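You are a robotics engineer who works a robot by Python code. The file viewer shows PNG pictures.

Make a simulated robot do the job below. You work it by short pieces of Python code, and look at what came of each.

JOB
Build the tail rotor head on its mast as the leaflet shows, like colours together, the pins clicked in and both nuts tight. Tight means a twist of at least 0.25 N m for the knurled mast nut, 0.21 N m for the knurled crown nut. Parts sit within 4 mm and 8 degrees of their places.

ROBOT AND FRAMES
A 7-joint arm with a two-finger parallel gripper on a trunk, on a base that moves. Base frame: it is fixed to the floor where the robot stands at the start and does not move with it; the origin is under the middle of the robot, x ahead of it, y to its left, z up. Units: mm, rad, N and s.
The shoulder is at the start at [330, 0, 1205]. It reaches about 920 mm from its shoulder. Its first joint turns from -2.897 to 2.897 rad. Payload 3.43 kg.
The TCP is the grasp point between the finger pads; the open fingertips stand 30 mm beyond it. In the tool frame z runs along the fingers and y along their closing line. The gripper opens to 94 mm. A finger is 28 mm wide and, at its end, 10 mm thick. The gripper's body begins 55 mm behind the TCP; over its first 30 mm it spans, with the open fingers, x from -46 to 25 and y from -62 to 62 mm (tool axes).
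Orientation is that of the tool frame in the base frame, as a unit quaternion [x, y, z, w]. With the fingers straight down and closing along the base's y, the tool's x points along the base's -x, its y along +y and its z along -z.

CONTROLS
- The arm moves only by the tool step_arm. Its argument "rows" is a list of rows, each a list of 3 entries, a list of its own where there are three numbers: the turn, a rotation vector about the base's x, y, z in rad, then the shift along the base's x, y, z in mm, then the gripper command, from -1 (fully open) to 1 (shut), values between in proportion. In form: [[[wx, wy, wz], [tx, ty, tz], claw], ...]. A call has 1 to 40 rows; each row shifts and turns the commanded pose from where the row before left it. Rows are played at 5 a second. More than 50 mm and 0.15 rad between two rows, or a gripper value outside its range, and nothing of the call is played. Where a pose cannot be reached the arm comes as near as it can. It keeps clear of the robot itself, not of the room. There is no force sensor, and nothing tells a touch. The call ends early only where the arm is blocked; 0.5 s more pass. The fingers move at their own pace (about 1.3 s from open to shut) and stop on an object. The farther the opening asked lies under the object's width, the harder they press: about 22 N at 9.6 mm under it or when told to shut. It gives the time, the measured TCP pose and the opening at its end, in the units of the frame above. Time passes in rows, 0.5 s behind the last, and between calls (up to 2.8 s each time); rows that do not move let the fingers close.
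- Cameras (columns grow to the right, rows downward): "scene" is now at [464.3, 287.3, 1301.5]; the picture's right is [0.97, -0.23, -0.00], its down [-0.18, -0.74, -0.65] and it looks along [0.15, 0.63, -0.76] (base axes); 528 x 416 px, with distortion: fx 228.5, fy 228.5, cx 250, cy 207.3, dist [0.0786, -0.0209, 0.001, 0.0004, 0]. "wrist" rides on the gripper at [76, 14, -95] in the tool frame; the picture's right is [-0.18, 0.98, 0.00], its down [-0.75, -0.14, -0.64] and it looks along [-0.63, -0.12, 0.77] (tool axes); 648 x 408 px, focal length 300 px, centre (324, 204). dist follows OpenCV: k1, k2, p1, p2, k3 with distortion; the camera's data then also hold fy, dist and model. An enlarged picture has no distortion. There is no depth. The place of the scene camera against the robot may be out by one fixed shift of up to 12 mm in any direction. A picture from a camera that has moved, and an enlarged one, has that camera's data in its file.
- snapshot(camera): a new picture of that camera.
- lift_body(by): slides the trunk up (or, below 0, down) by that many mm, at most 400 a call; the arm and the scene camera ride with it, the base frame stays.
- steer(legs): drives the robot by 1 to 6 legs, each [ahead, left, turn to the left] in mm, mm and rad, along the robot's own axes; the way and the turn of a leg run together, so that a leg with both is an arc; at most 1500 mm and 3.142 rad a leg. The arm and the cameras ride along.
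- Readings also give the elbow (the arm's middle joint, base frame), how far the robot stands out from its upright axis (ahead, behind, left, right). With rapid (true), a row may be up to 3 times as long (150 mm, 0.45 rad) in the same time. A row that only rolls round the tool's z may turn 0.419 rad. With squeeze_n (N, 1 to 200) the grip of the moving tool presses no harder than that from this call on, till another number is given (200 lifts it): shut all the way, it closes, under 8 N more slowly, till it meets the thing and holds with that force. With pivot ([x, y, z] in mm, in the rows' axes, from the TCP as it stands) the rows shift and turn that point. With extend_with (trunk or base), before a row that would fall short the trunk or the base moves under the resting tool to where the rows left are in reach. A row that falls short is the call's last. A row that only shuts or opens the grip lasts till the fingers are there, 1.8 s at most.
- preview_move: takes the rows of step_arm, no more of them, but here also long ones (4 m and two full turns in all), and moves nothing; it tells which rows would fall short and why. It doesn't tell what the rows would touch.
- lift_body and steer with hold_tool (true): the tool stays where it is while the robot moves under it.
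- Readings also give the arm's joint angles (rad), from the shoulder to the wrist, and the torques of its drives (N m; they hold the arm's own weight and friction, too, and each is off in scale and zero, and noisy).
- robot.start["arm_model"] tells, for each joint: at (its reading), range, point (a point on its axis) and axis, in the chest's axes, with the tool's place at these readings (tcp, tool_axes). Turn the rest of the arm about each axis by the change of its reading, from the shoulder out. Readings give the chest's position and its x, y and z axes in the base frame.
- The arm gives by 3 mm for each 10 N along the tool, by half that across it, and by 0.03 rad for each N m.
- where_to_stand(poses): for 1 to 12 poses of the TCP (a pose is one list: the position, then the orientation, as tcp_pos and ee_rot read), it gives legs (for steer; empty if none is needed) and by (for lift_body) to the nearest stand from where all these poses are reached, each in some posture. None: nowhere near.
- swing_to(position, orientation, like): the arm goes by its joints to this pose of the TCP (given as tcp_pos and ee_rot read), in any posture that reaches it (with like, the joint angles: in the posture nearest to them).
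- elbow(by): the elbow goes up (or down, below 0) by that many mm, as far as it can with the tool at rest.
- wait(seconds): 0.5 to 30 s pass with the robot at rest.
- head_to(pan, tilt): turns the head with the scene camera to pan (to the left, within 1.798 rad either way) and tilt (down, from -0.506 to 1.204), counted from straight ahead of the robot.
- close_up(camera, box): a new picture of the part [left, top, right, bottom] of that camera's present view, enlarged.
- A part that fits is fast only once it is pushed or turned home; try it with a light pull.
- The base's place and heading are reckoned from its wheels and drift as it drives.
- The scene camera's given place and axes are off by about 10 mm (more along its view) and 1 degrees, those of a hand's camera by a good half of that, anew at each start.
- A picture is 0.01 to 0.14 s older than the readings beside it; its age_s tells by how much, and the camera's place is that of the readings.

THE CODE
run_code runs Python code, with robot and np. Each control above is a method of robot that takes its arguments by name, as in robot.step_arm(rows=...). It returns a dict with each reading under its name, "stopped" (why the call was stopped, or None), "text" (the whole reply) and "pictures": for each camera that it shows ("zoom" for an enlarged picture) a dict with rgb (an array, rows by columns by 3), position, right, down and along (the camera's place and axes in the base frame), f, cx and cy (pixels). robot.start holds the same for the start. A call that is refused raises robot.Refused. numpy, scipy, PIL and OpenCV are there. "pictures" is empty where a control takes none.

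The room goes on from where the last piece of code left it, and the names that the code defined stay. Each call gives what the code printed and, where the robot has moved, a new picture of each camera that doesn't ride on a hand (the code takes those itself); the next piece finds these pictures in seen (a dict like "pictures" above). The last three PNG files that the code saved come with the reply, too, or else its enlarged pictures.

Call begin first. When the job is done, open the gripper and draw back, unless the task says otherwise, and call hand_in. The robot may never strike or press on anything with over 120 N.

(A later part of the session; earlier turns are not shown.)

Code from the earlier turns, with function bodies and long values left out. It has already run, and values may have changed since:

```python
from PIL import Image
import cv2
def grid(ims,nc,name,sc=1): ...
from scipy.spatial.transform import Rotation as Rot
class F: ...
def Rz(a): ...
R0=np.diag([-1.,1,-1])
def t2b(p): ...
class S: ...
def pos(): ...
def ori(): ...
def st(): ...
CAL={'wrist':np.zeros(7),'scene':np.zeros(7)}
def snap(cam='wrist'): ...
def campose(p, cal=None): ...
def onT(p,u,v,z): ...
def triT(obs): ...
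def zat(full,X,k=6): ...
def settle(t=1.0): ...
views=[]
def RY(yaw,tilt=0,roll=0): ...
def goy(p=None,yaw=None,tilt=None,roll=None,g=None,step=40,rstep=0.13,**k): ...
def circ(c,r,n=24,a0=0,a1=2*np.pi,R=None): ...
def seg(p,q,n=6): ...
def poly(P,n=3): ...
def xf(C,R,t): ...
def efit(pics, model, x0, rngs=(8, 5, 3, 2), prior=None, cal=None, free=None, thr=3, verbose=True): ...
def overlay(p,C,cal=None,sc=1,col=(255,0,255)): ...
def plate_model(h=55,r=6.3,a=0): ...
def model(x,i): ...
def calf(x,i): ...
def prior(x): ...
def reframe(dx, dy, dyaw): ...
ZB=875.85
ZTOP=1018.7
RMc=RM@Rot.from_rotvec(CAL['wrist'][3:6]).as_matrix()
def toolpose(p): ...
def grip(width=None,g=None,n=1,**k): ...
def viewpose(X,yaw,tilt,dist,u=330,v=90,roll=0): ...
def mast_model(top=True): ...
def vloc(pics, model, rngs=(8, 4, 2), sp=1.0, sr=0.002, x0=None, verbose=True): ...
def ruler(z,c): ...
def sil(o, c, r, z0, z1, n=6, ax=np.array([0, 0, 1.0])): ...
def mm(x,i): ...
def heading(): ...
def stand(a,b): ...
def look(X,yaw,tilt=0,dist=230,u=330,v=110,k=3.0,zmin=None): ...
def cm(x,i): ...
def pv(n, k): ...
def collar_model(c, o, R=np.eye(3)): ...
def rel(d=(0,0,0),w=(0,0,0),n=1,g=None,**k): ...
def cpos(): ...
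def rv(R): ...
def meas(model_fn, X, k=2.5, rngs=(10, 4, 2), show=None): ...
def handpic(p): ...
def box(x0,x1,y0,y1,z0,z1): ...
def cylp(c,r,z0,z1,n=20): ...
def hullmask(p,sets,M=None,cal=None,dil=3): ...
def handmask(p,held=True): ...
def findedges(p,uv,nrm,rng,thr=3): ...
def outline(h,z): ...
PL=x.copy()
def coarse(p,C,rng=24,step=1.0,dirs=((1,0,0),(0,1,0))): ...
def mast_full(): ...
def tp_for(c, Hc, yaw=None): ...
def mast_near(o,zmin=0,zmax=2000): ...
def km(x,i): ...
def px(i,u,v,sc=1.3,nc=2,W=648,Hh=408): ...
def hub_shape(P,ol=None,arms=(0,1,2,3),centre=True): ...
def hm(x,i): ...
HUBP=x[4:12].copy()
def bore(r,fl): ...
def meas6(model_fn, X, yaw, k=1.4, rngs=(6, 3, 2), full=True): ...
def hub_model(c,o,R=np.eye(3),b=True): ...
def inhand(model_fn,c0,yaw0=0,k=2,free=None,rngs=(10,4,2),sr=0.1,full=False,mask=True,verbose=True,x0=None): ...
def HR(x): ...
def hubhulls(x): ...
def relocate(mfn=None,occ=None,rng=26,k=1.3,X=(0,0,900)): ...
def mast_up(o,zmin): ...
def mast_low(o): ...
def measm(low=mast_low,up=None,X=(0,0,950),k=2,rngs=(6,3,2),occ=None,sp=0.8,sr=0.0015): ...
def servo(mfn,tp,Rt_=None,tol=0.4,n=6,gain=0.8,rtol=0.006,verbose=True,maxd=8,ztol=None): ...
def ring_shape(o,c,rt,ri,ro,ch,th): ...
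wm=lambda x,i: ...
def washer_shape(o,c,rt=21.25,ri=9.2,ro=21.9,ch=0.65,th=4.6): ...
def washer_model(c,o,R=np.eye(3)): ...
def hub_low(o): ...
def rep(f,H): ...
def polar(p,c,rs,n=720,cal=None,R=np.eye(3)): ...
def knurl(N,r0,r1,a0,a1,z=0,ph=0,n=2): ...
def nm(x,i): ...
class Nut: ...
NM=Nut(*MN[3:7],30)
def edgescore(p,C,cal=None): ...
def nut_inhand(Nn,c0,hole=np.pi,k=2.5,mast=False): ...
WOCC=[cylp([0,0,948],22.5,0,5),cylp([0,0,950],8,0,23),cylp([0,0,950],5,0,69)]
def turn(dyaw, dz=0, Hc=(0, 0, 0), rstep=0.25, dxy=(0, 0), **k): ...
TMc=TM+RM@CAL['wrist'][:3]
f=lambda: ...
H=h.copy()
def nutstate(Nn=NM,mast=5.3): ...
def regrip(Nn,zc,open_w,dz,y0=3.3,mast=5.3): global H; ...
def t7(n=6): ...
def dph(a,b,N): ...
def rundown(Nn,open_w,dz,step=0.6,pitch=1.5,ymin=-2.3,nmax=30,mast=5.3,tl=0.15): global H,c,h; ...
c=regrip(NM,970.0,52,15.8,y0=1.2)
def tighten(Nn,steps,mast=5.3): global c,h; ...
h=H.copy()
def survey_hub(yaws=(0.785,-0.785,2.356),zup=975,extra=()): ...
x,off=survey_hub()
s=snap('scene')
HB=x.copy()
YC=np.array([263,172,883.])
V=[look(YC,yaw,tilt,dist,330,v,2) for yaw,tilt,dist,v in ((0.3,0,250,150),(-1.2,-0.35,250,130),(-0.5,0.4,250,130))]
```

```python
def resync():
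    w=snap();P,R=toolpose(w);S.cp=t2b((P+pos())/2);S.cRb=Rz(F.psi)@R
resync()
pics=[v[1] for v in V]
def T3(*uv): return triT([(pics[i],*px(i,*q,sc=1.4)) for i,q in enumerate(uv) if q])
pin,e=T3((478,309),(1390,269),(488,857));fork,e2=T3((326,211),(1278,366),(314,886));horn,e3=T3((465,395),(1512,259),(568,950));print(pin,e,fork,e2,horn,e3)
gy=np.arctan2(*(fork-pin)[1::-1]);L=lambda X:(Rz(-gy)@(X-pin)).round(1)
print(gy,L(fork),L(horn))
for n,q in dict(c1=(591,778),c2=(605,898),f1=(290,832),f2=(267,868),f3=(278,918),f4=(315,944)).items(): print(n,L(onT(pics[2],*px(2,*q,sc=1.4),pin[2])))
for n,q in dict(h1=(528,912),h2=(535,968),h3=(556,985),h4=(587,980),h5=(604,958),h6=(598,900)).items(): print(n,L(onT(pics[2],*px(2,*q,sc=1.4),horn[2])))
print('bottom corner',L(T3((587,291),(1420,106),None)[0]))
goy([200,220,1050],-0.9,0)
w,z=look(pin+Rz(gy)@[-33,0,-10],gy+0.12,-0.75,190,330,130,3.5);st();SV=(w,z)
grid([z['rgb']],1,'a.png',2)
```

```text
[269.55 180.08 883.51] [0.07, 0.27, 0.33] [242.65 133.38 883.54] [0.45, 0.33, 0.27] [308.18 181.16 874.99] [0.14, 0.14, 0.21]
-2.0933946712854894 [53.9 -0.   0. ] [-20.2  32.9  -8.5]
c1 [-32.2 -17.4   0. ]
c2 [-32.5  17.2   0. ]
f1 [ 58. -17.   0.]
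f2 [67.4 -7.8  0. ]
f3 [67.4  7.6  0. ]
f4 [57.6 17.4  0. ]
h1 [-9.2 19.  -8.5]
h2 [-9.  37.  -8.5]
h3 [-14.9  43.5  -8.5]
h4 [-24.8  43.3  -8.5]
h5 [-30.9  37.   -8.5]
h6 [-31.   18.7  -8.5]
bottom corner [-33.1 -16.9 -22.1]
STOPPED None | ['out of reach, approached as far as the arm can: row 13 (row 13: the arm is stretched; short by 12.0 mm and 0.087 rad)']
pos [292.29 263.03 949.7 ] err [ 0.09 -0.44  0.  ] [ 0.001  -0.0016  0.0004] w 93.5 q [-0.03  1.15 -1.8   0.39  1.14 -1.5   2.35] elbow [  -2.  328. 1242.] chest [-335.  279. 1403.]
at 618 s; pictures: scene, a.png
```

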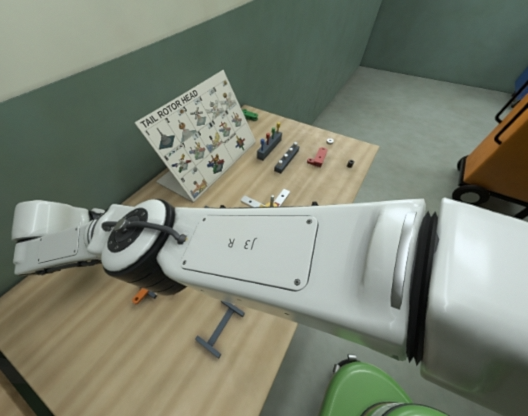

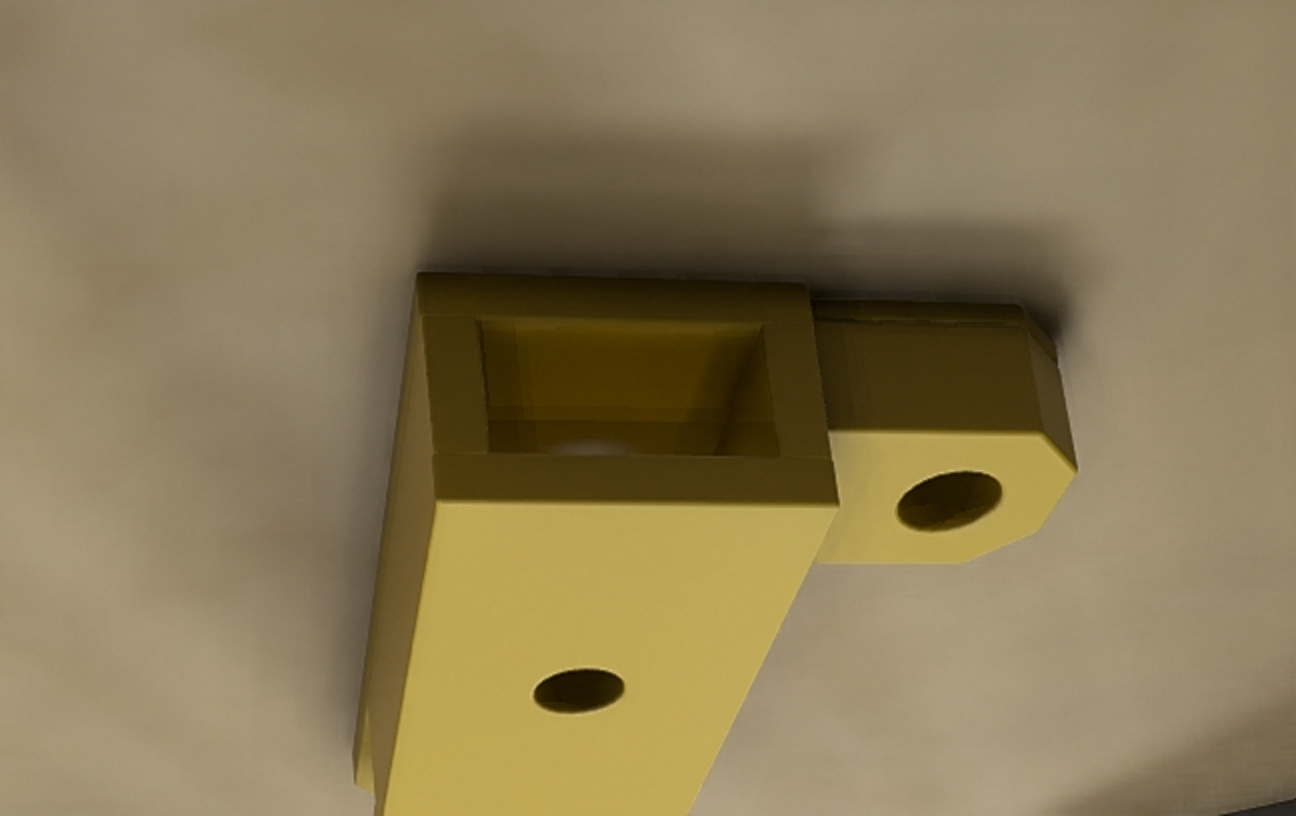

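```python
goy(pos()+[-50,-10,90],-1.5,0)
def grip_top(P):
    hw,x0,x1,xf_,rp,rf,hx,hy,hz,rh=P
    return np.vstack([circ([0,0,0],rp,18),circ([xf_,0,0],rf,18),seg([x0+2,hw,0],[56,hw,0],14),seg([x0+2,-hw,0],[56,-hw,0],14),seg([x0,-hw+2,0],[x0,hw-2,0],8),seg([x1,-6,0],[x1,6,0],4),circ([hx,hy,hz],rh,18)])
def mouth(x0,hw,Ht,sw,z0,z1):
    return np.vstack([seg([x0,-hw+2,-Ht],[x0,hw-2,-Ht],10),seg([x0,-sw+1,z0],[x0,sw-1,z0],10),seg([x0,-sw+1,z1],[x0,sw-1,z1],10),seg([x0,sw,z0-1],[x0,sw,z1+1],8),seg([x0,-sw,z0-1],[x0,-sw,z1+1],8)])
pics=[v[1] for v in V]+[SV[1]]
cf,pr=pv(4,18)
def gm(x,i):
    C=grip_top(x[4:14])
    if i==3: C=np.vstack([C,mouth(x[5],x[4],*x[14:18])])
    return xf(C,Rz(x[3]),x[:3])
x=efit(pics,gm,np.r_[pin,gy,17.3,-32.4,67.4,54,4.3,5,-20.1,33,-8.5,4.7,22.3,12.6,-4.6,-17.8,np.zeros(12)],rngs=(7,4,2),cal=cf,prior=pr,thr=1.0);print(x.round(2))
GP=x[4:14].copy();GM=x[14:18].copy();YG=x[:4].copy()
grid([overlay(pics[i],gm(x,i),cf(x,i)) for i in (2,3)],2,'a.png',1.5)
```

```text
fit n 390 / 422 med 0.09 inl 0.99
[269.17 180.29 882.98  -2.09  17.38 -32.85  67.97  54.06   4.46   5.07 -20.03  32.96  -8.69   4.88  21.27  12.58  -4.71 -16.78   0.32  -0.59  -0.48  -0.32
  -0.46   0.51   0.31  -0.3   -0.1    1.22   0.57  -0.13]
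at 620 s; pictures: scene, a.png
```

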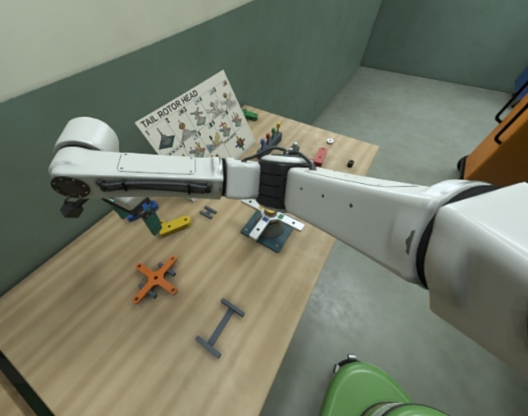

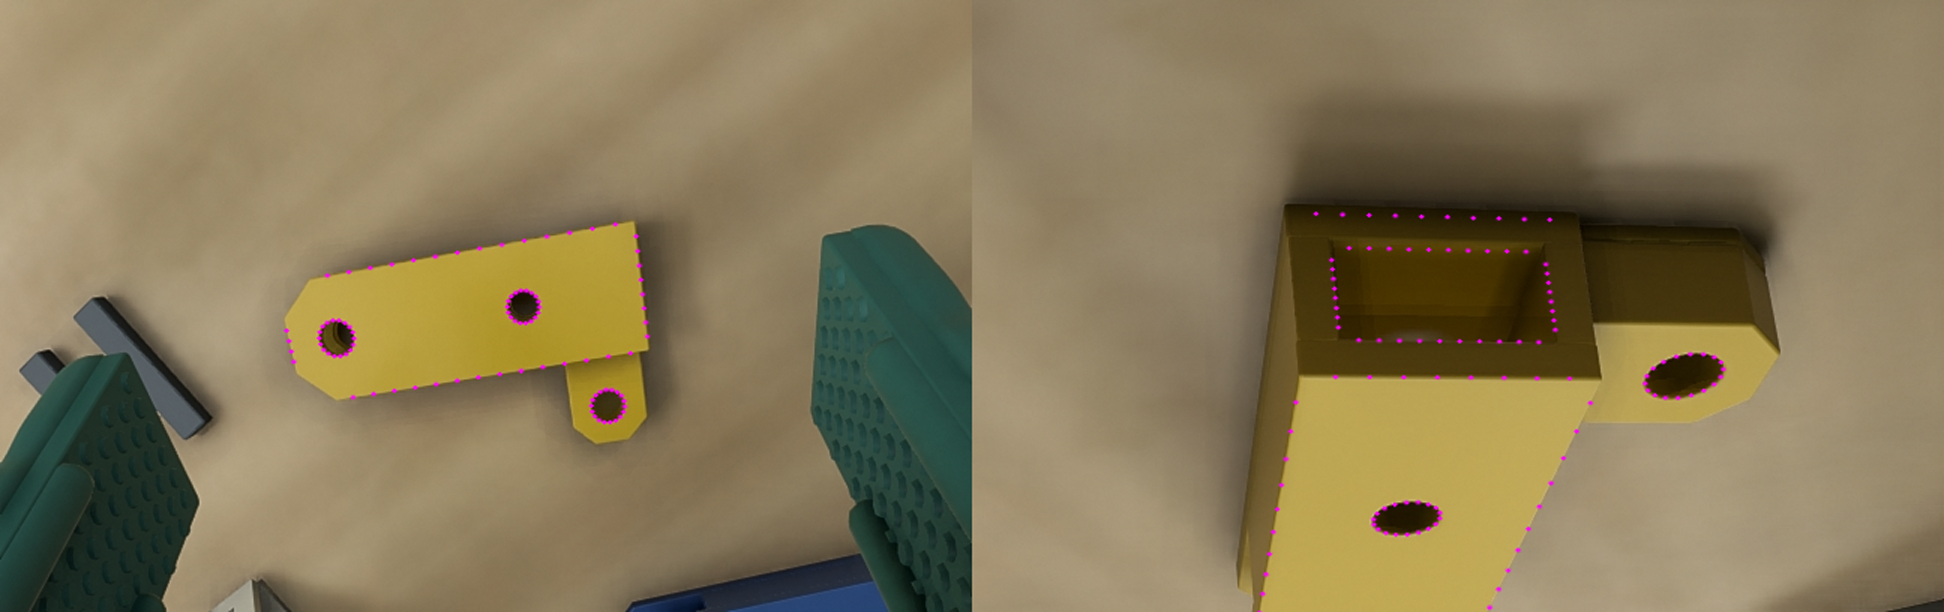

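```python
x[14]=22.9;x[17]=-18.1
x=efit(pics,gm,x,rngs=(3,2),cal=cf,prior=pr,thr=0.6);print(x.round(2))
GP=x[4:14].copy();GM=x[14:18].copy();YG=x[:4].copy()
im=overlay(pics[3],gm(x,3),cf(x,3),2.5)[250:750,450:1400].astype(float);Image.fromarray(np.clip((im/255)**0.6*255,0,255).astype(np.uint8)).save('a.png')
```

```text
fit n 390 / 422 med 0.1 inl 1.0
[269.18 180.29 882.98  -2.09  17.38 -32.85  67.97  54.06   4.46   5.07 -20.04  32.95  -8.68   4.88  22.49  12.59  -4.7  -18.17   0.32  -0.59  -0.48  -0.32
  -0.46   0.5    0.31  -0.3   -0.1    1.23   0.56  -0.12]
at 620 s; pictures: a.png
```

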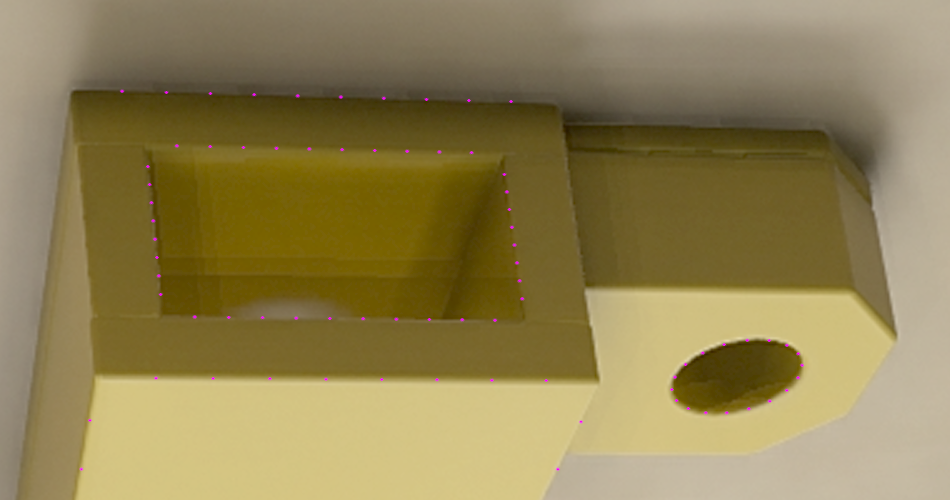

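```python
HUBP[:7]*=1.003
pics=[v[2] for v in views[7:]]
for p in pics: p['mask']=None
def model(x,i): return np.vstack([xf(plate_model(x[4],6.06,0),Rz(x[3]),x[:3]),circ([x[0],x[1],x[5]],x[6],12)])
x=efit(pics,model,np.r_[0,0,ZB,0,55.7,ZTOP,3.76,np.zeros(42)],rngs=(5,3,2),cal=lambda x,i:CAL['wrist']+np.r_[x[7+6*i:13+6*i],0],prior=lambda x:(x[7:].reshape(-1,6)/[.5,.5,.5,.001,.001,.001]).ravel()*0.5);print(x[:7].round(2))
PH=x[4]
def grip_model(c,o,R=np.eye(3)): return xf(grip_top(GP),R,np.array(c))
def griphulls(c,R): return [box(-33,68,-17.6,17.6,-23.2,0)@R.T+c,box(-31,-9,17,44,-23.2,-8.5)@R.T+c]
GX=12.
def pick_grip(G,yaw,zh=45):
    global H
    c=G[:3];tp=c+Rz(G[3])@[GX,0,11.5]
    goy(tp+[0,0,zh+40],yaw,0,0,g=1-2*58/94.2);goy(tp+[0,0,zh],step=20);settle(0.5)
    f=lambda:meas6(grip_model,c,G[3],k=1.3,rngs=(14,6,3,2))
    Rg=RY(G[3]+np.pi)
    servo(f,tp+[0,0,zh],Rg,tol=0.8,ztol=2,n=4)
    rel([0,0,-zh+3],n=4);settle(0.5)
    servo(f,tp,Rg,tol=0.6,ztol=0.8,n=4);a=meas6.img
    grip(0);settle(0.5)
    H0=inhand(grip_model,[GX,0,-11.5],np.pi,k=1.2,full=True);print(H0.round(3),S.w)
    rel([0,0,15],n=3);settle(0.5)
    H=inhand(grip_model,H0[:3],H0[5],k=1.2,full=True);print(H.round(3),S.w);S.held=griphulls(H[:3],HR(H))
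    grid([a,inhand.img],2,'a.png',1.3)
resync();goy([220,170,1040],0,0)
pick_grip(YG,YG[3]+np.pi)
```

```text
fit n 365 / 420 med 0.13 inl 0.99
[   0.07   -0.    875.25    0.     55.77 1018.88    3.77]
 servo [ 0.53  0.54 -0.77] [-1.6  4.2  5.3] read [ 0.2  0.7 -0.7] cmd [ 0. -0.  0.] n 180 in 0.99
 servo [ 0.54 -0.12 -3.94] [-0.6  2.8  5.5] read [ 1.2  0.7 -4.1] cmd [ 0. -0. -3.] n 170 in 0.99
 servo [ 0.18  0.17 -0.85] [-0.5  3.4  5.6] read [-0.   0.6 -1.3] cmd [-0.4 -0.   0.2] n 170 in 1.0
 servo [-0.33  0.75 -0.13] [0.1 4.3 5.6] read [-0.6  0.7 -0.7] cmd [-0.4 -0.   0.8] n 169 in 1.0
 servo [ 0.05 -0.11  0.4 ] [-0.6  4.3  5.4] read [-0.  -1.1  0.2] cmd [-0.2 -0.6  0.8] n 170 in 0.99
fit n 110 / 188 med 0.11 inl 1.0
[ 11.927  -0.094 -11.702   0.002   0.004   3.139] 34.6
fit n 110 / 188 med 0.12 inl 0.96
[ 11.924  -0.098 -11.708  -0.001   0.003   3.139] 34.6
at 634 s; pictures: scene, a.png
```

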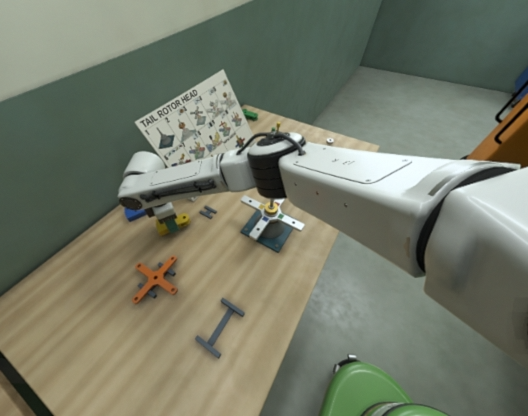

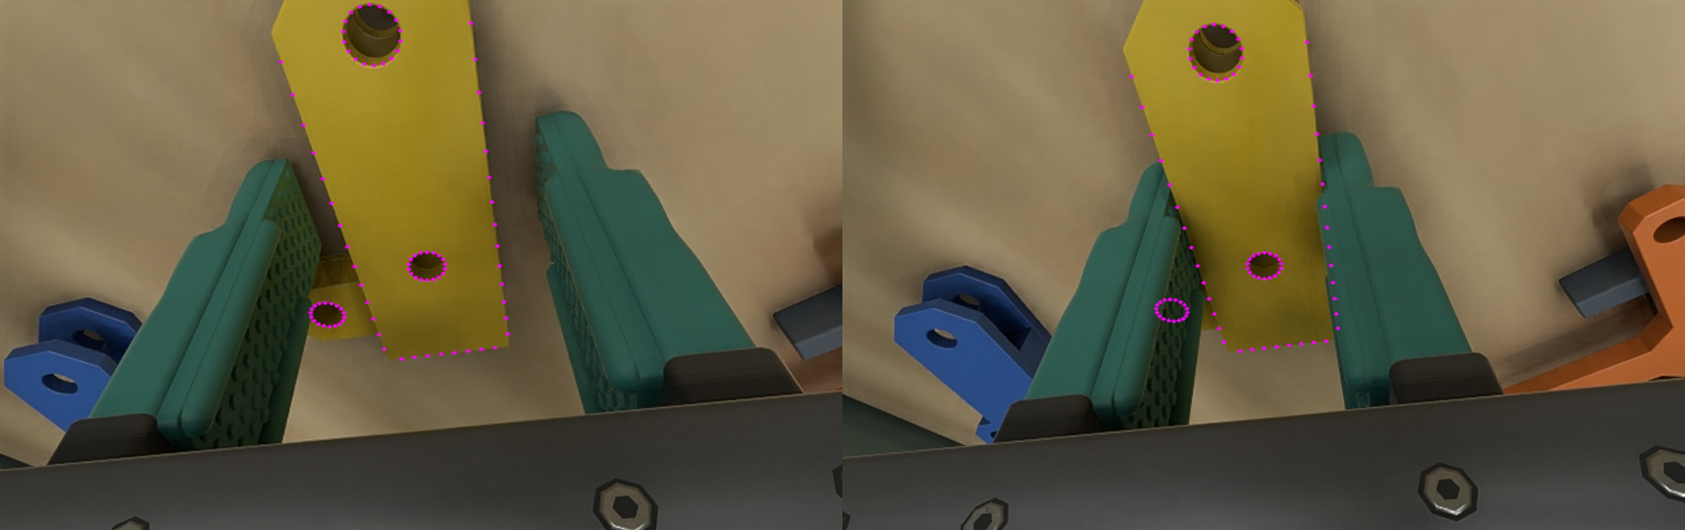

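```python
ZB=875.3
def mast_low(o):
    an=np.arctan2(o[1],o[0])
    return np.vstack([plate_model(PH,6.06,0)+[0,0,ZB,0,0,0],outline(PL[0]*1.005,PL[1]-0.5),circ([0,0,PL[1]-0.5],PL[2]*1.005,16,an-1.4,an+1.4)])
def gpose(k,out=0,dz=0,dy=0):
    th=HB[5]+k*np.pi/2;return HB[:3]+Rz(th)@[75+out,dy,5.6+dz],Rz(th)
def tool_for(c,Rg,Hx): # tool pose that puts the held part (hand pose Hx) at c,Rg
    Rh=Rg@HR(Hx).T;return c-Rh@Hx[:3],Rh@R0
def gor(p,R,yawnear,**k):
    e=Rot.from_matrix(R@R0).as_euler('ZYX');return goy(p,e[0]+2*np.pi*np.round((yawnear-e[0])/(2*np.pi)),e[1],e[2],**k)
goy(cpos()+[0,0,130]);resync()
p,R=tool_for(*gpose(0,70,50),H);goy([190,100,1040],2.2);gor(p,R,np.pi);settle(0.5);st()
w1=snap()
p,R=tool_for(*gpose(0,70,0),H);gor(p,R,np.pi,step=15);settle(0.5)
w2=snap();s=snap('scene');zs=zat(s,gpose(0,30)[0],6)
grid([overlay(w1,np.vstack([hub_low(0),mast_low(campose(w1)[0])])),overlay(w2,np.vstack([hub_low(0),mast_low(campose(w2)[0])])),zs['rgb'],zat(w2,gpose(0,30,-6)[0],5)['rgb']],2,'a.png',1.4)
```

```text
pos [ 155.18   -4.2  1014.1 ] err [-1.43 -2.45 -1.09] [ 0.0034 -0.0015  0.0016] w 34.6 q [ 1.2   1.38 -1.88  1.57  1.37 -1.27 -2.7 ] elbow [-169.  -43. 1323.] chest [-335.  279. 1407.]
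at 643 s; pictures: scene, a.png
```

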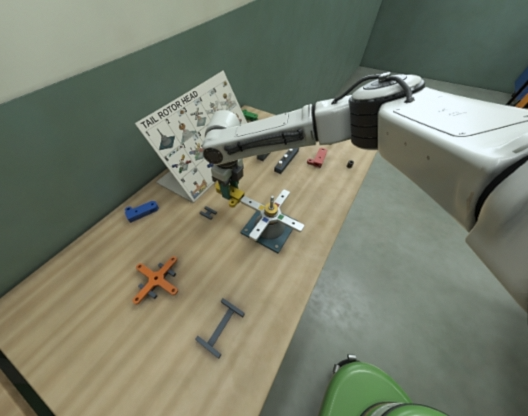

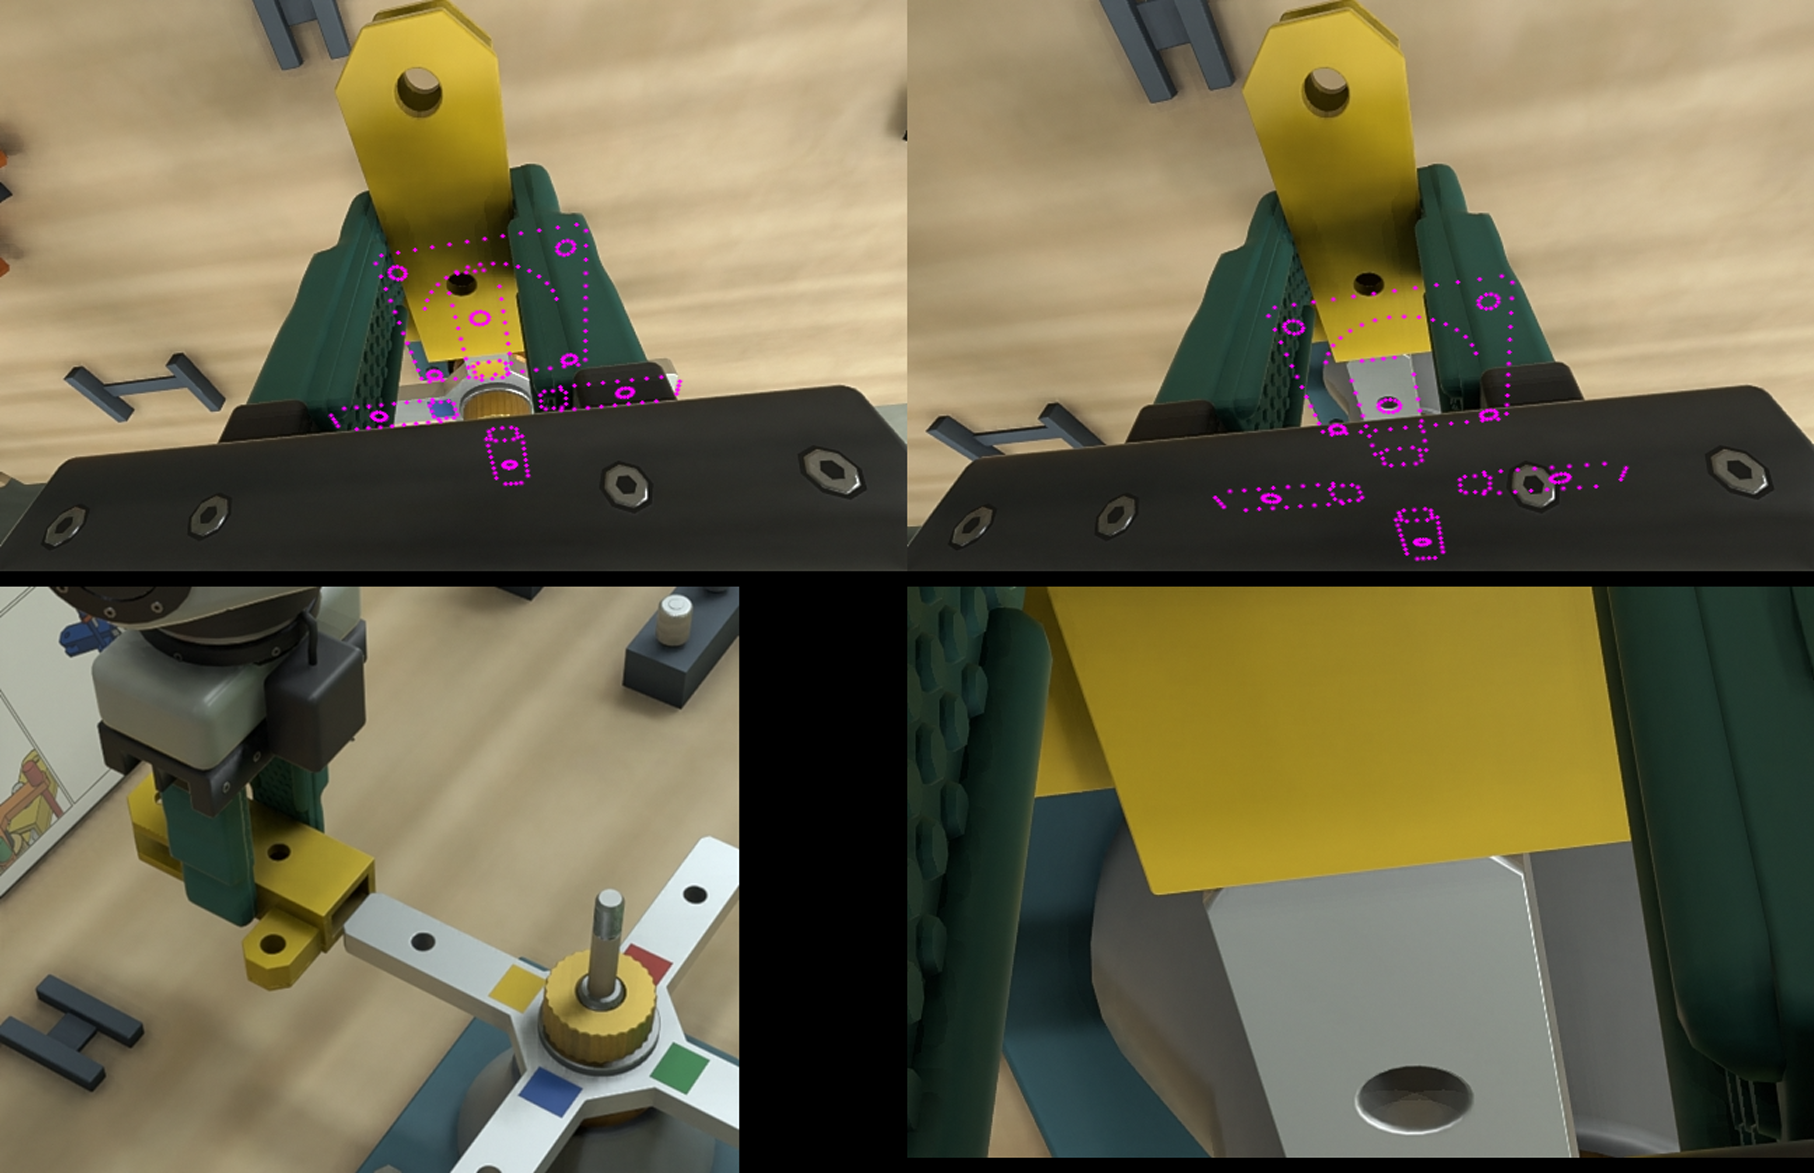

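```python
def handsets(w=None):
    w=S.w if w is None else w;sets=[]
    for s in (-1,1):
        sets+=[box(-14.3,14.3,s*(w/2-0.3),s*(w/2+10.5),-30.3,0),box(-14.5,14.5,s*(w/2-1.3),s*(w/2+15.5),-5,58)]
    return sets
def handmask(p,held=True):
    h=handpic(p);M=hullmask(h,handsets()+(S.held if held else []),dil=2)
    k=p['f']/300.5;q=(np.array([[-20,330],[612,271],[700,300],[700,450],[-20,450]],float)-[324,204])*k+[p['cx'],p['cy']]
    cv2.fillPoly(M,[q.astype(np.int32)],1);p['mask']=M;return p
def worldhand(P,R):
    Rh=R@R0;return [s@Rh.T+P for s in handsets()+[box(-27,48,-64,64,52,200),box(-110,-25,-15,40,65,160)]]
STACK=[cylp([0,0,948],22.5,0,5),cylp([0,0,953],20,0,17),cylp([0,0,950],5,0,69)]
S.placed=[]   # hulls of things already on the hub
SCAL=np.zeros(7)
def scene_fix(zs,P=None,R=None,rngs=(10,5,3,2),do_coarse=True,extra=None):
    # calibrate this scene picture on the hub and plate
    global SCAL
    o=campose(zs)[0];hand=worldhand(P,R)+[h@(R@R0).T+P for h in S.held] if P is not None else []
    c=SCAL.copy()
    Ch=hub_low(o) if extra is None else extra;Cl=mast_low(o);Cu=mast_up(o,975)
    if do_coarse:
        zs['mask']=None;CAL['scene']=c;Rg=campose(zs)[1]
        d=coarse(zs,np.vstack([Ch,Cl]),24,1.0,dirs=(Rg[:,0],Rg[:,1]));c[:3]-=Rg.T@d
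    a=dict(zs);b=dict(zs);u=dict(zs)
    a['mask']=hullmask(zs,hand+STACK+(S.placed if extra is None else []),cal=c);b['mask']=hullmask(zs,hand+STACK+S.placed+hubhulls(HB)+[cylp([0,0,872],49,0,0)[:20].tolist()+cylp([0,0,921],30,0,0).tolist()][:0],cal=c);u['mask']=hullmask(zs,hand,cal=c)
    Cs=[Ch,Cl,Cu];c0=c.copy()
    x=efit([a,b,u],lambda x,i:Cs[i],c,rngs=rngs,cal=lambda x,i:x,prior=lambda x:x/[15,15,15,.02,.02,.02,.005]*0.5,verbose=False)
    SCAL=x.copy();CAL['scene']=x.copy();scene_fix.n=(len(efit.r),np.mean(np.abs(efit.r)<1).round(2));return x,np.vstack(Cs)
def meas_grip(k,use_scene=True,first=False,zs_k=6):
    w=snap();P0,Rr=toolpose(w);th=HB[5]+k*np.pi/2
    gc=P0+Rr@R0@H[:3];mo=gc+Rz(th)@[-45,0,-6]
    z=handmask(zat(w,mo,3));handmask(w);hullmask(z,STACK+S.placed,z['mask']);hullmask(w,STACK+S.placed,w['mask'])
    arm=xf(np.vstack([circ([HUBP[0],0,0],HUBP[1],20),seg([34,HUBP[2],0],[100,HUBP[2],0],30),seg([34,-HUBP[2],0],[100,-HUBP[2],0],30),poly([[HUBP[4],HUBP[6],0],[HUBP[5],HUBP[6],0],[HUBP[5],-HUBP[6],0],[HUBP[4],-HUBP[6],0]],5)]),Rz(th),HB[:3])
    pics=[z];c0=CAL['wrist']
    def tp(x):
        o,R,f=campose(z,c0+np.r_[x,0]);Rt_=R@RMc.T;return o-Rt_@TMc,Rt_
    GC=grip_top(GP)
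    if use_scene:
        s=snap('scene');zs=zat(s,gpose(k,-25)[0],zs_k);sc,Cs=scene_fix(zs,P0,Rr,do_coarse=first)
        zs['mask']=hullmask(zs,worldhand(P0,Rr)+STACK,cal=sc);pics.append(zs)
    def model(x,i):
        if i==0: return arm
        P,R=tp(x);Rh=R@R0;return xf(GC,Rh@HR(H),P+Rh@H[:3])
    x=efit(pics,model,np.zeros(6),rngs=(14,7,3,2),cal=lambda x,i:(c0+np.r_[x,0]) if i==0 else sc,prior=lambda x:np.r_[x[:3]/0.9,x[3:]/0.0015]*0.5,verbose=False)
    meas_grip.x=x;meas_grip.ims=[overlay(z,arm,c0+np.r_[x,0])]+([overlay(zs,np.vstack([Cs,model(x,1)]),sc)] if use_scene else [])
    return tp(x)
def grel(k,P,R): # grip mouth relative to its nominal line: (out, side, up), rotation
    c,Rg=gpose(k);Rh=R@R0;Rw=Rh@HR(H);m=P+Rh@H[:3]+Rw@[-33,0,-11.5]
    return Rg.T@(m-(c+Rg@[-33,0,-11.5])),rv(Rg.T@Rw)
P,R=meas_grip(0,True,True);print(grel(0,P,R),meas_grip.x.round(3),SCAL.round(4),scene_fix.n);ims=meas_grip.ims
P,R=meas_grip(0,False);print('wrist only',grel(0,P,R));print('reading',grel(0,*toolpose(snap())))
grid(ims,2,'a.png',1.5)
```

```text
(array([68.30780356, -3.73967668, -0.15187448]), array([ 0.0055904 , -0.00135811,  0.00186606])) [ 0.699  1.212 -0.692 -0.    -0.001  0.001] [  6.2271 -10.0532   2.2986  -0.0055  -0.0002   0.0135   0.0024] (252, np.float64(1.0))
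wrist only (array([68.37140111, -3.73125421, -0.13519699]), array([ 0.00530259, -0.0008202 ,  0.00231574]))
reading (array([68.90485015, -3.27419247, -1.47416848]), array([ 0.00526564, -0.00144737,  0.00280969]))
at 643 s; pictures: a.png
```

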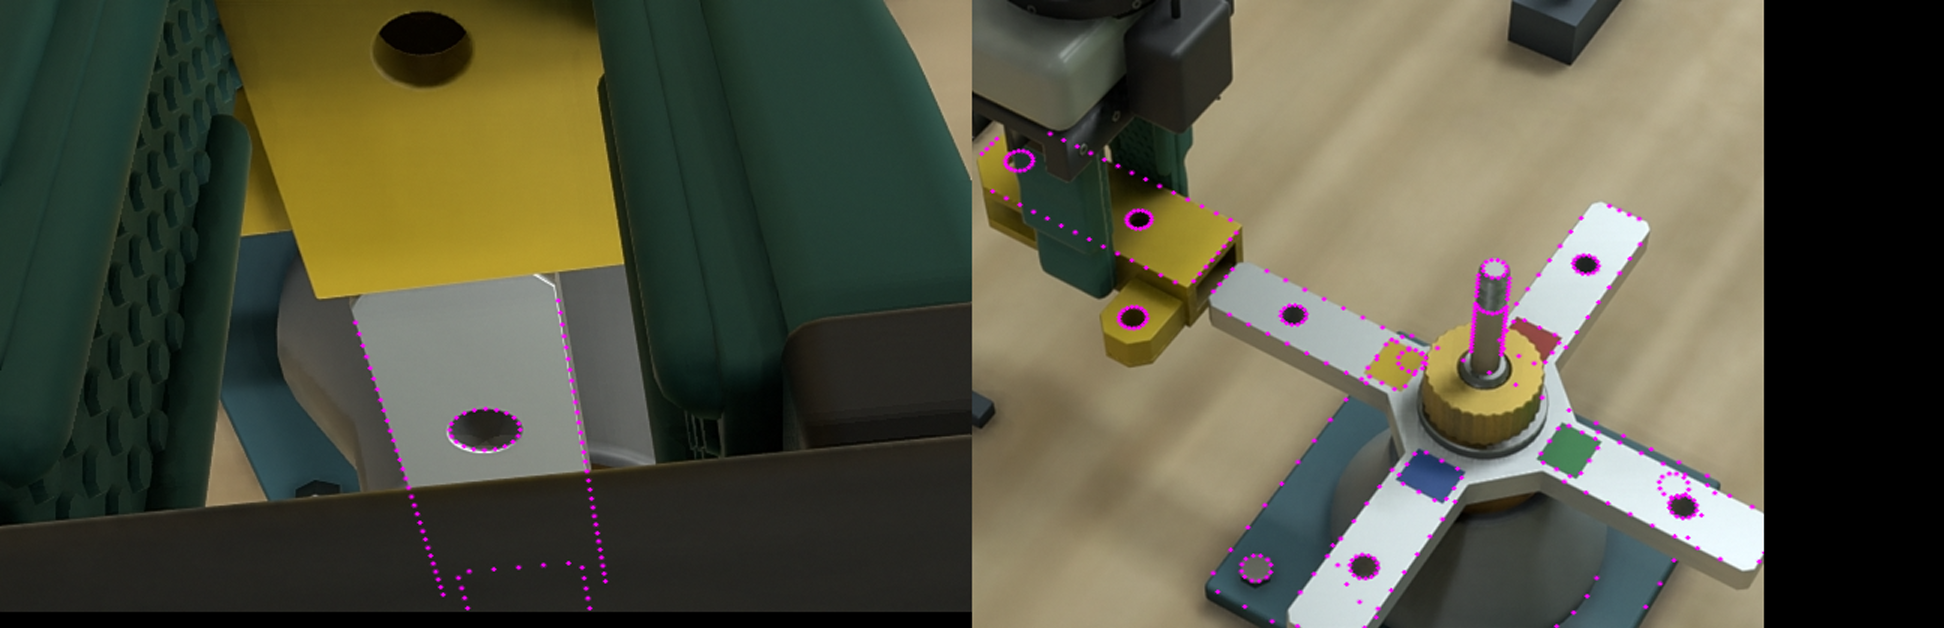

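```python
def galign(k,out,use_scene=True,tol=0.3,n=7,otol=0.8):
    th=HB[5]+k*np.pi/2
    for i in range(n):
        P,R=meas_grip(k,use_scene);d,r=grel(k,P,R);print('  align',d.round(2),(r*1000).round(1))
        e=np.array([out,0,0])-d;T=np.array([otol,tol,tol])
        if (np.abs(e)<T).all() and np.abs(r).max()<0.007: return True
        if np.abs(e).max()>8: return False
        if i<n-1: rel(Rz(th)@np.where(np.abs(e)>T*0.6,e*0.8,0),Rz(th)@np.where(np.abs(r)>0.006,-r*0.7,0));settle(0.5)
    return False
def gpush(k,steps,use_scene=True,lim=2.0,centre=True):
    th=HB[5]+k*np.pi/2;P,R=meas_grip(k,use_scene);d,r=grel(k,P,R);exp=d[0]
    for s_ in steps:
        corr=np.where(np.abs(d[1:])>0.35,-d[1:]*0.6,0) if centre else np.zeros(2)
        rel(Rz(th)@np.r_[-s_,corr],n=max(2,int(s_/3)));exp-=s_
        P,R=meas_grip(k,use_scene);d,r=grel(k,P,R);print('  push exp %.1f'%exp,d.round(2),(r*1000).round(1),'read %.1f'%grel(k,pos(),ori())[0][0],S.tau.round(1))
        if d[0]-exp>lim: print('  blocked');return False,d
    return True,d
print(galign(0,65.5))
print(gpush(0,[2,2,2,3]))
grid(meas_grip.ims,2,'a.png',1.5)
```

```text
align [68.3  -3.74 -0.15] [ 5.7 -1.5  1.7]
  align [66.06 -0.99 -0.69] [ 6.3 -1.7  0.3]
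  align [65.94 -0.39 -0.07] [-0.9 -1.5  0.6]
  align [66.04 -0.44  0.06] [-1.1 -1.6  0.6]
  align [65.81  0.72 -0.54] [-1.   0.8  0.8]
  align [65.21  0.05 -0.31] [-2.2 -0.2  0.6]
  align [65.99  0.23  0.46] [-2.4  0.7  1.6]
False
  push exp 64.0 [63.89 -0.13  0.62] [-0.8 -1.1  1. ] read 65.0 [ 0.4 24.6  8.7  0.4 -1.   0.1 -0. ]
  push exp 62.0 [62.27  0.31 -0.15] [-2.5  0.3  0.8] read 63.0 [ 0.4 24.4  8.3  0.1 -1.2  0.1  0. ]
  push exp 60.0 [59.74 -0.24 -0.08] [-2.6 -1.3  1.8] read 60.8 [-0.7 24.8  9.2  0.1 -1.1 -0.   0. ]
  push exp 57.0 [57.19  0.52 -0.12] [-1.2 -0.9  1.6] read 58.6 [ 1.1 24.2  8.9  0.1 -1.2 -0.  -0. ]
(True, array([57.18649212,  0.52059475, -0.12248497]))
at 652 s; pictures: scene, a.png
```

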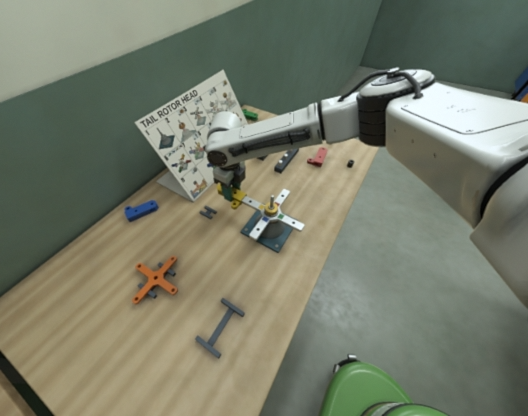

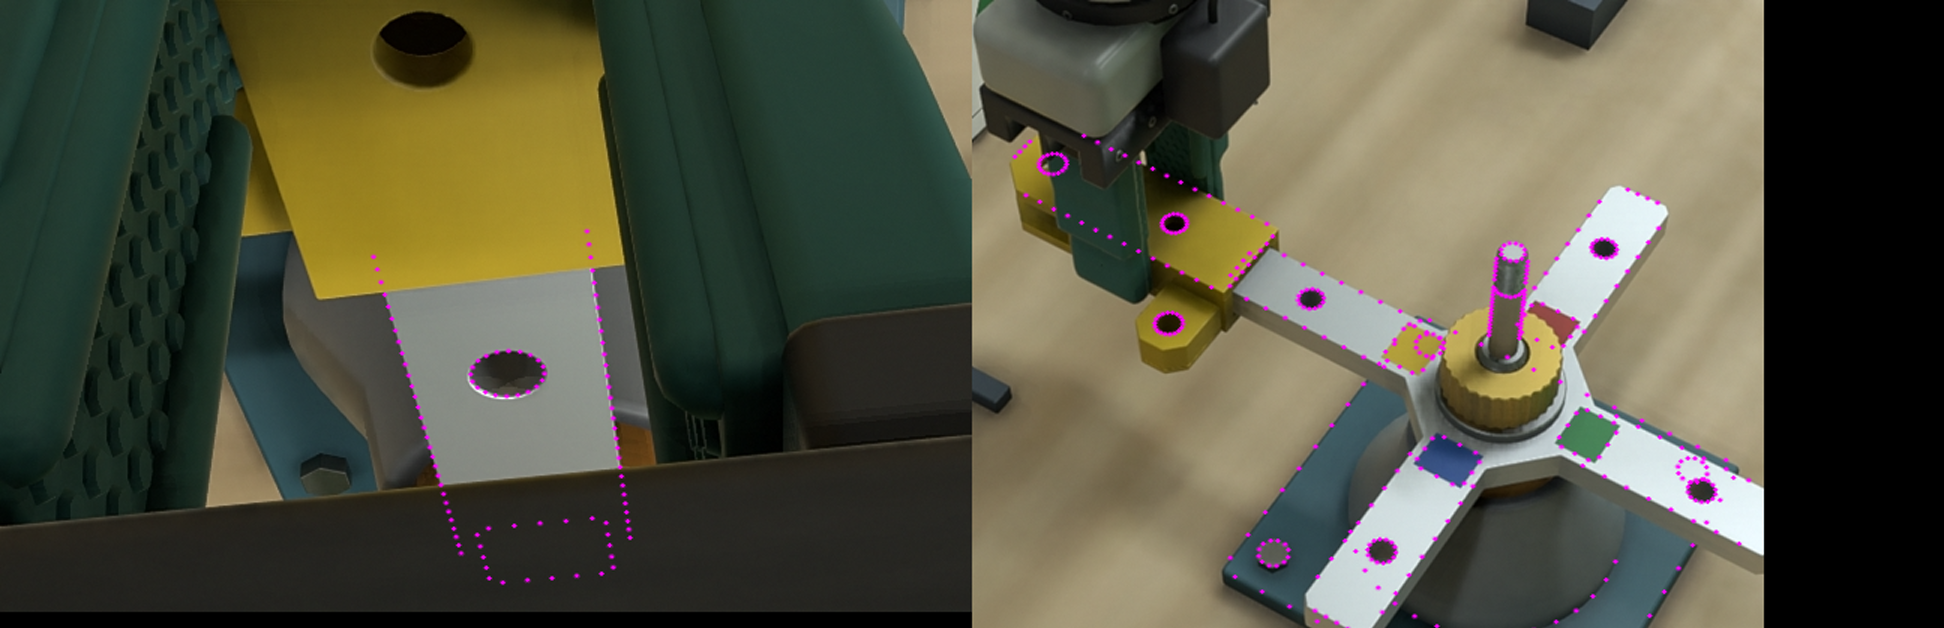

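```python
ok,d=gpush(0,[7,10,12,12,11])
if ok: ok,d=gpush(0,[d[0]-2])
print(inhand(grip_model,H[:3],H[5],k=1.2,full=True).round(3))
grid(meas_grip.ims,2,'a.png',1.5)
```

```text
push exp 50.2 [50.12 -0.35 -0.14] [-0.4 -0.9  1.4] read 49.3 [ 0.8 24.3  8.7 -0.2 -1.2 -0.1  0. ]
  push exp 40.2 [39.68 -0.17 -0.19] [-1.4 -2.1  0.4] read 39.2 [ 0.4 23.7  9.6  0.2 -1.  -0.1 -0.1]
  push exp 28.2 [27.11 -0.16 -0.25] [-2.  -2.   3.6] read 27.6 [ 0.8 23.3  9.   0.  -1.2  0.   0. ]
  push exp 16.2 [16.03 -0.09 -0.25] [ 0.3 -2.   0.6] read 16.8 [ 1.  22.7  8.7  0.7 -1.2 -0.2  0. ]
  push exp 5.2 [ 5.28 -0.46 -0.27] [ 0.8 -2.1  2.5] read 4.8 [ 2.  23.2  8.9  0.  -1.4 -0.3  0. ]
  push exp 2.0 [ 1.51 -0.52 -0.36] [ 1.  -0.9  0.5] read 1.1 [ 0.7 23.2  8.9 -0.  -1.2 -0.4  0. ]
fit n 102 / 188 med 0.14 inl 0.99
[ 12.19   -0.096 -11.862  -0.002   0.003   3.137]
at 658 s; pictures: scene, a.png
```

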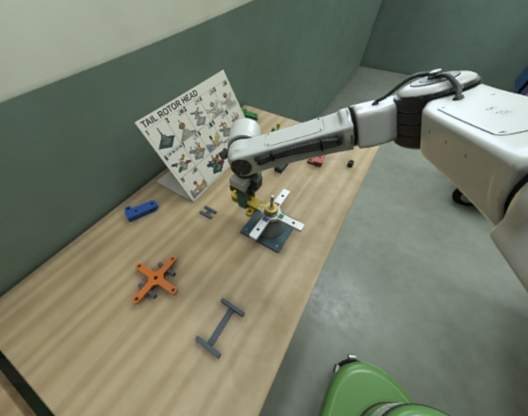

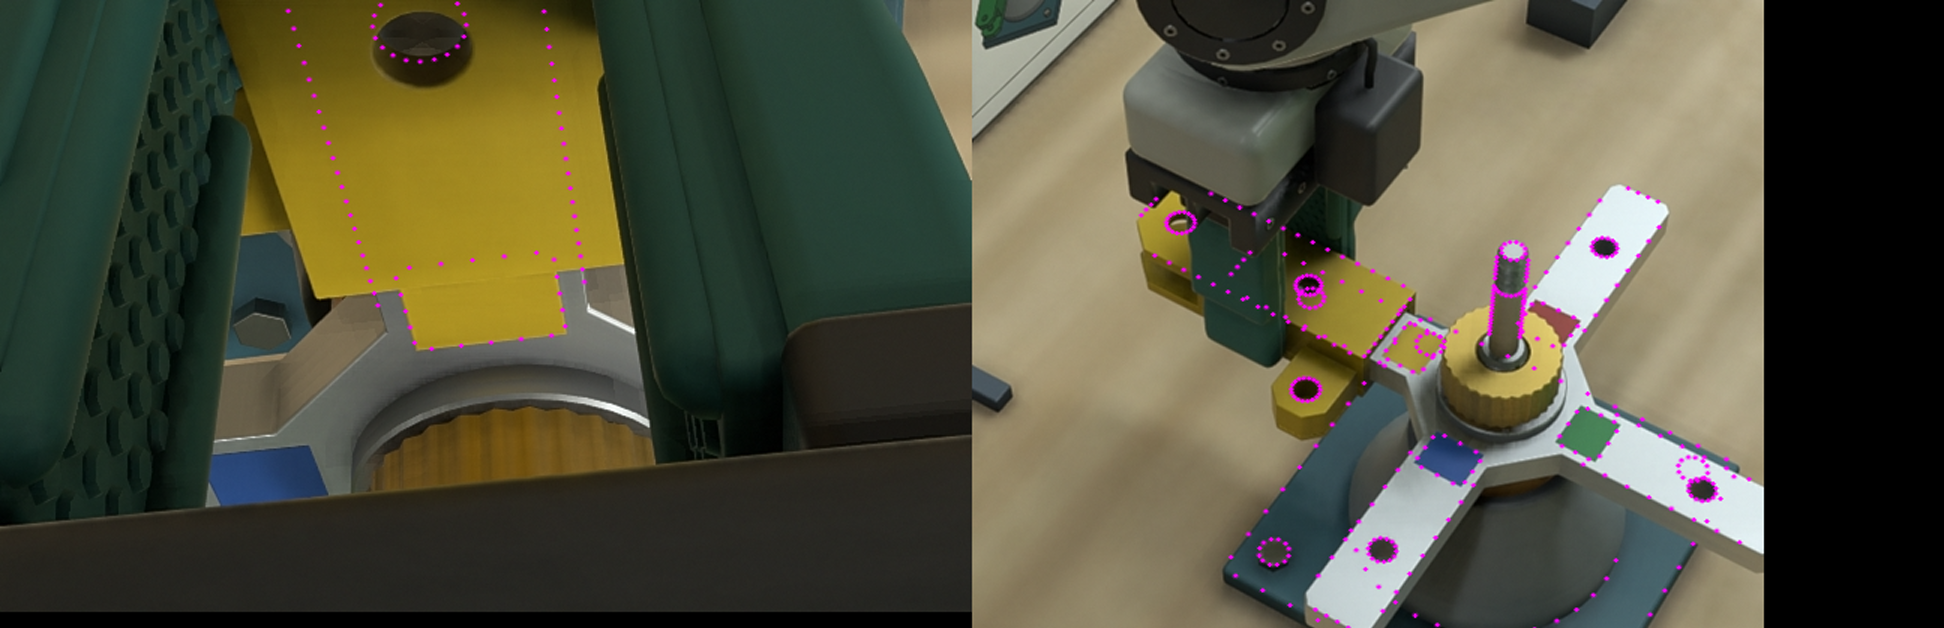

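```python
ok,d=gpush(0,[1.2,1,1],lim=1.4)
print(inhand(grip_model,H[:3],H[5],k=1.2,full=True).round(3))
grid(meas_grip.ims,2,'a.png',1.5)
```

```text
push exp 0.3 [ 0.05 -0.44 -0.33] [-0.6 -0.1  1.4] read -1.1 [ 0.7 22.9  9.   0.4 -1.1 -0.  -0. ]
  push exp -0.7 [-0.31  0.26 -0.33] [-1.3 -1.3  1.3] read 0.2 [ 0.5 21.7  9.   0.9 -1.1 -0.2  0.1]
  push exp -1.7 [-0.36  0.46 -0.32] [-1.8 -2.4  0.8] read 0.1 [ 1.5 21.6  7.9  0.9 -0.6 -0.6 -0. ]
fit n 102 / 188 med 0.14 inl 0.98
[ 12.187  -0.11  -11.861  -0.005   0.003   3.137]
at 659 s; pictures: scene, a.png
```

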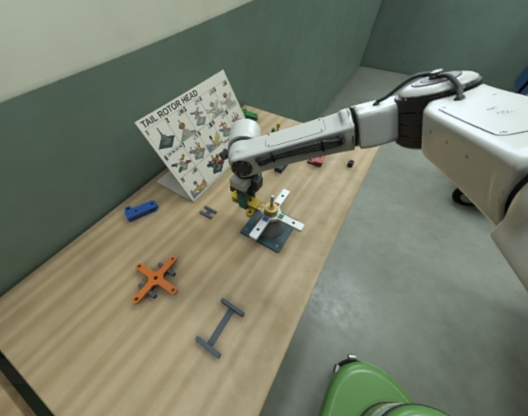

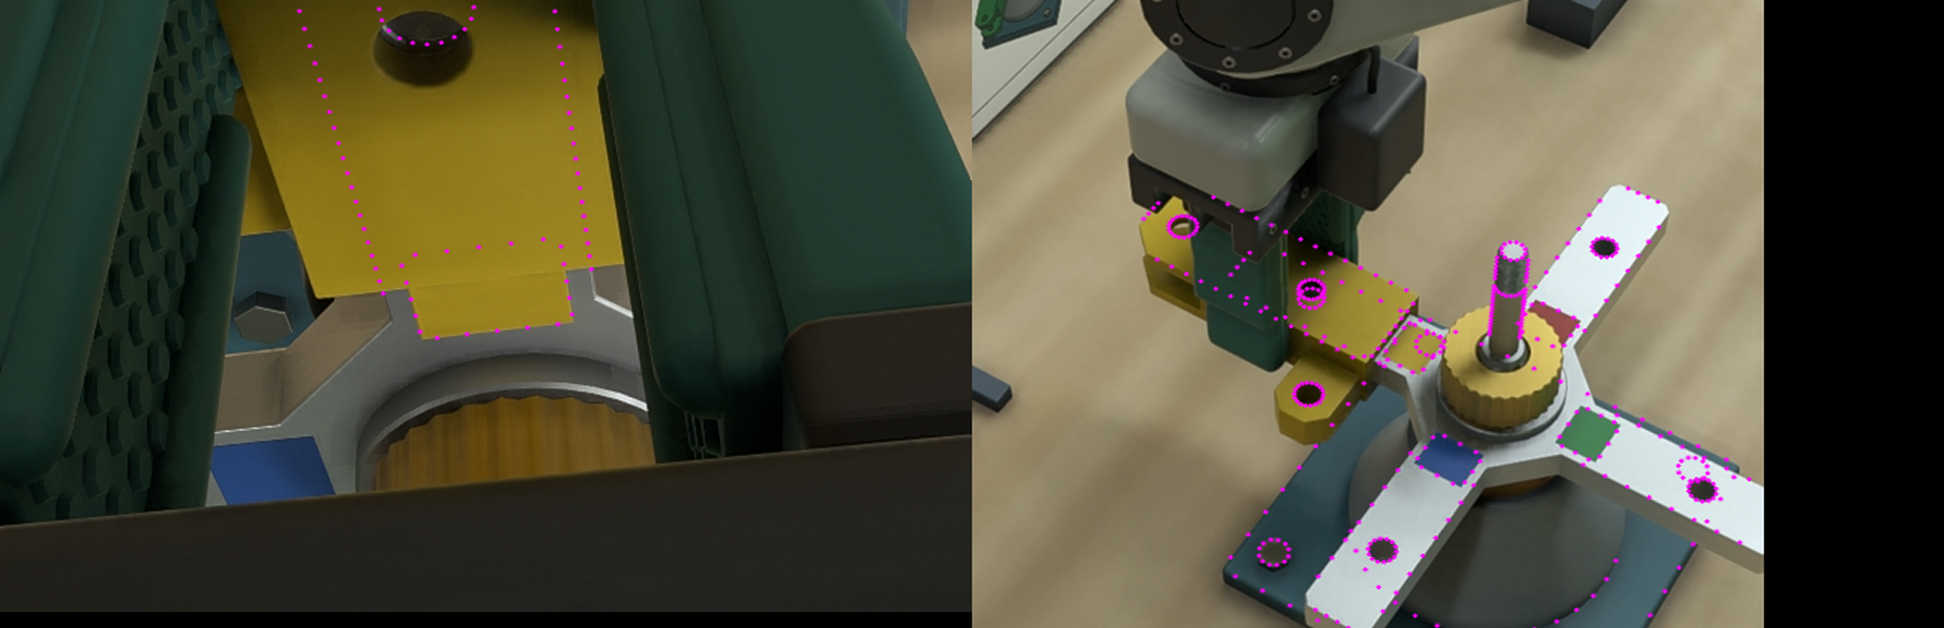

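```python
GR={}
def release_grip(k,back=1.2,side=0):
    th=HB[5]+k*np.pi/2
    rel(Rz(th)@[back,side,0]);grip(42);grip(52);S.held=[]
    rel([0,0,100],n=5)
def check_grip(k,yaw=None):
    c,Rg=gpose(k);th=HB[5]+k*np.pi/2;yaw=S.yaw if yaw is None else yaw
    grip(94)
    p,R=viewpose(c,yaw,0.3,215,330,120);goy(p,yaw,0.3);settle(0.5)
    mine=griphulls(c,Rg);others=[h for j in GR if j!=k for h in griphulls(GR[j][:3],HR(GR[j]))]
    P,R=measm(lambda o:np.vstack([hub_low(o)]),X=c*[0.7,0.7,1],k=1.5,rngs=(10,4,2),occ=STACK+mine+others,up=lambda o:mast_up(o,975));z=dict(measm.z);handmask(z);hullmask(z,STACK,z['mask'])
    x=efit([z],lambda x,i:grip_model(x[:3],None,HR(x)),np.r_[c,0,0,th],cal=lambda x,i:measm.c,prior=lambda x:np.r_[(x[2]-c[2]+0.5)/0.3,x[3:5]/0.01]*0.5,verbose=False)
    print('grip',k,(Rg.T@(x[:3]-c)).round(2),(x[3:]-[0,0,th]).round(4),'horn',(x[:3]+HR(x)@GP[6:9]).round(2));GR[k]=x
    S.placed=[h for j in GR for h in griphulls(GR[j][:3],HR(GR[j]))]
    zz=zat(measm.w,c,6);check_grip.zz=zz
    return [overlay(z,np.vstack([grip_model(x[:3],None,HR(x)),hub_low(0)]),measm.c),np.clip(255*(zz['rgb']/255.)**0.6,0,255).astype(np.uint8)]
release_grip(0,1.2,-0.5)
grid(check_grip(0,2.6),2,'a.png',1.4);st()
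```

```text
grip 0 [-0.28  0.5  -0.68] [ 0.0032  0.0015 -0.0016] horn [ 54.77  33.06 944.29]
pos [  61.06    1.54 1066.9 ] err [-2.16 -3.65 -0.01] [0.0041 0.0002 0.0054] w 94.1 q [ 1.6   1.35 -1.93  2.15  0.9  -1.29 -1.91] elbow [-312.  -82. 1313.] chest [-336.  280. 1405.]
at 666 s; pictures: scene, a.png
```

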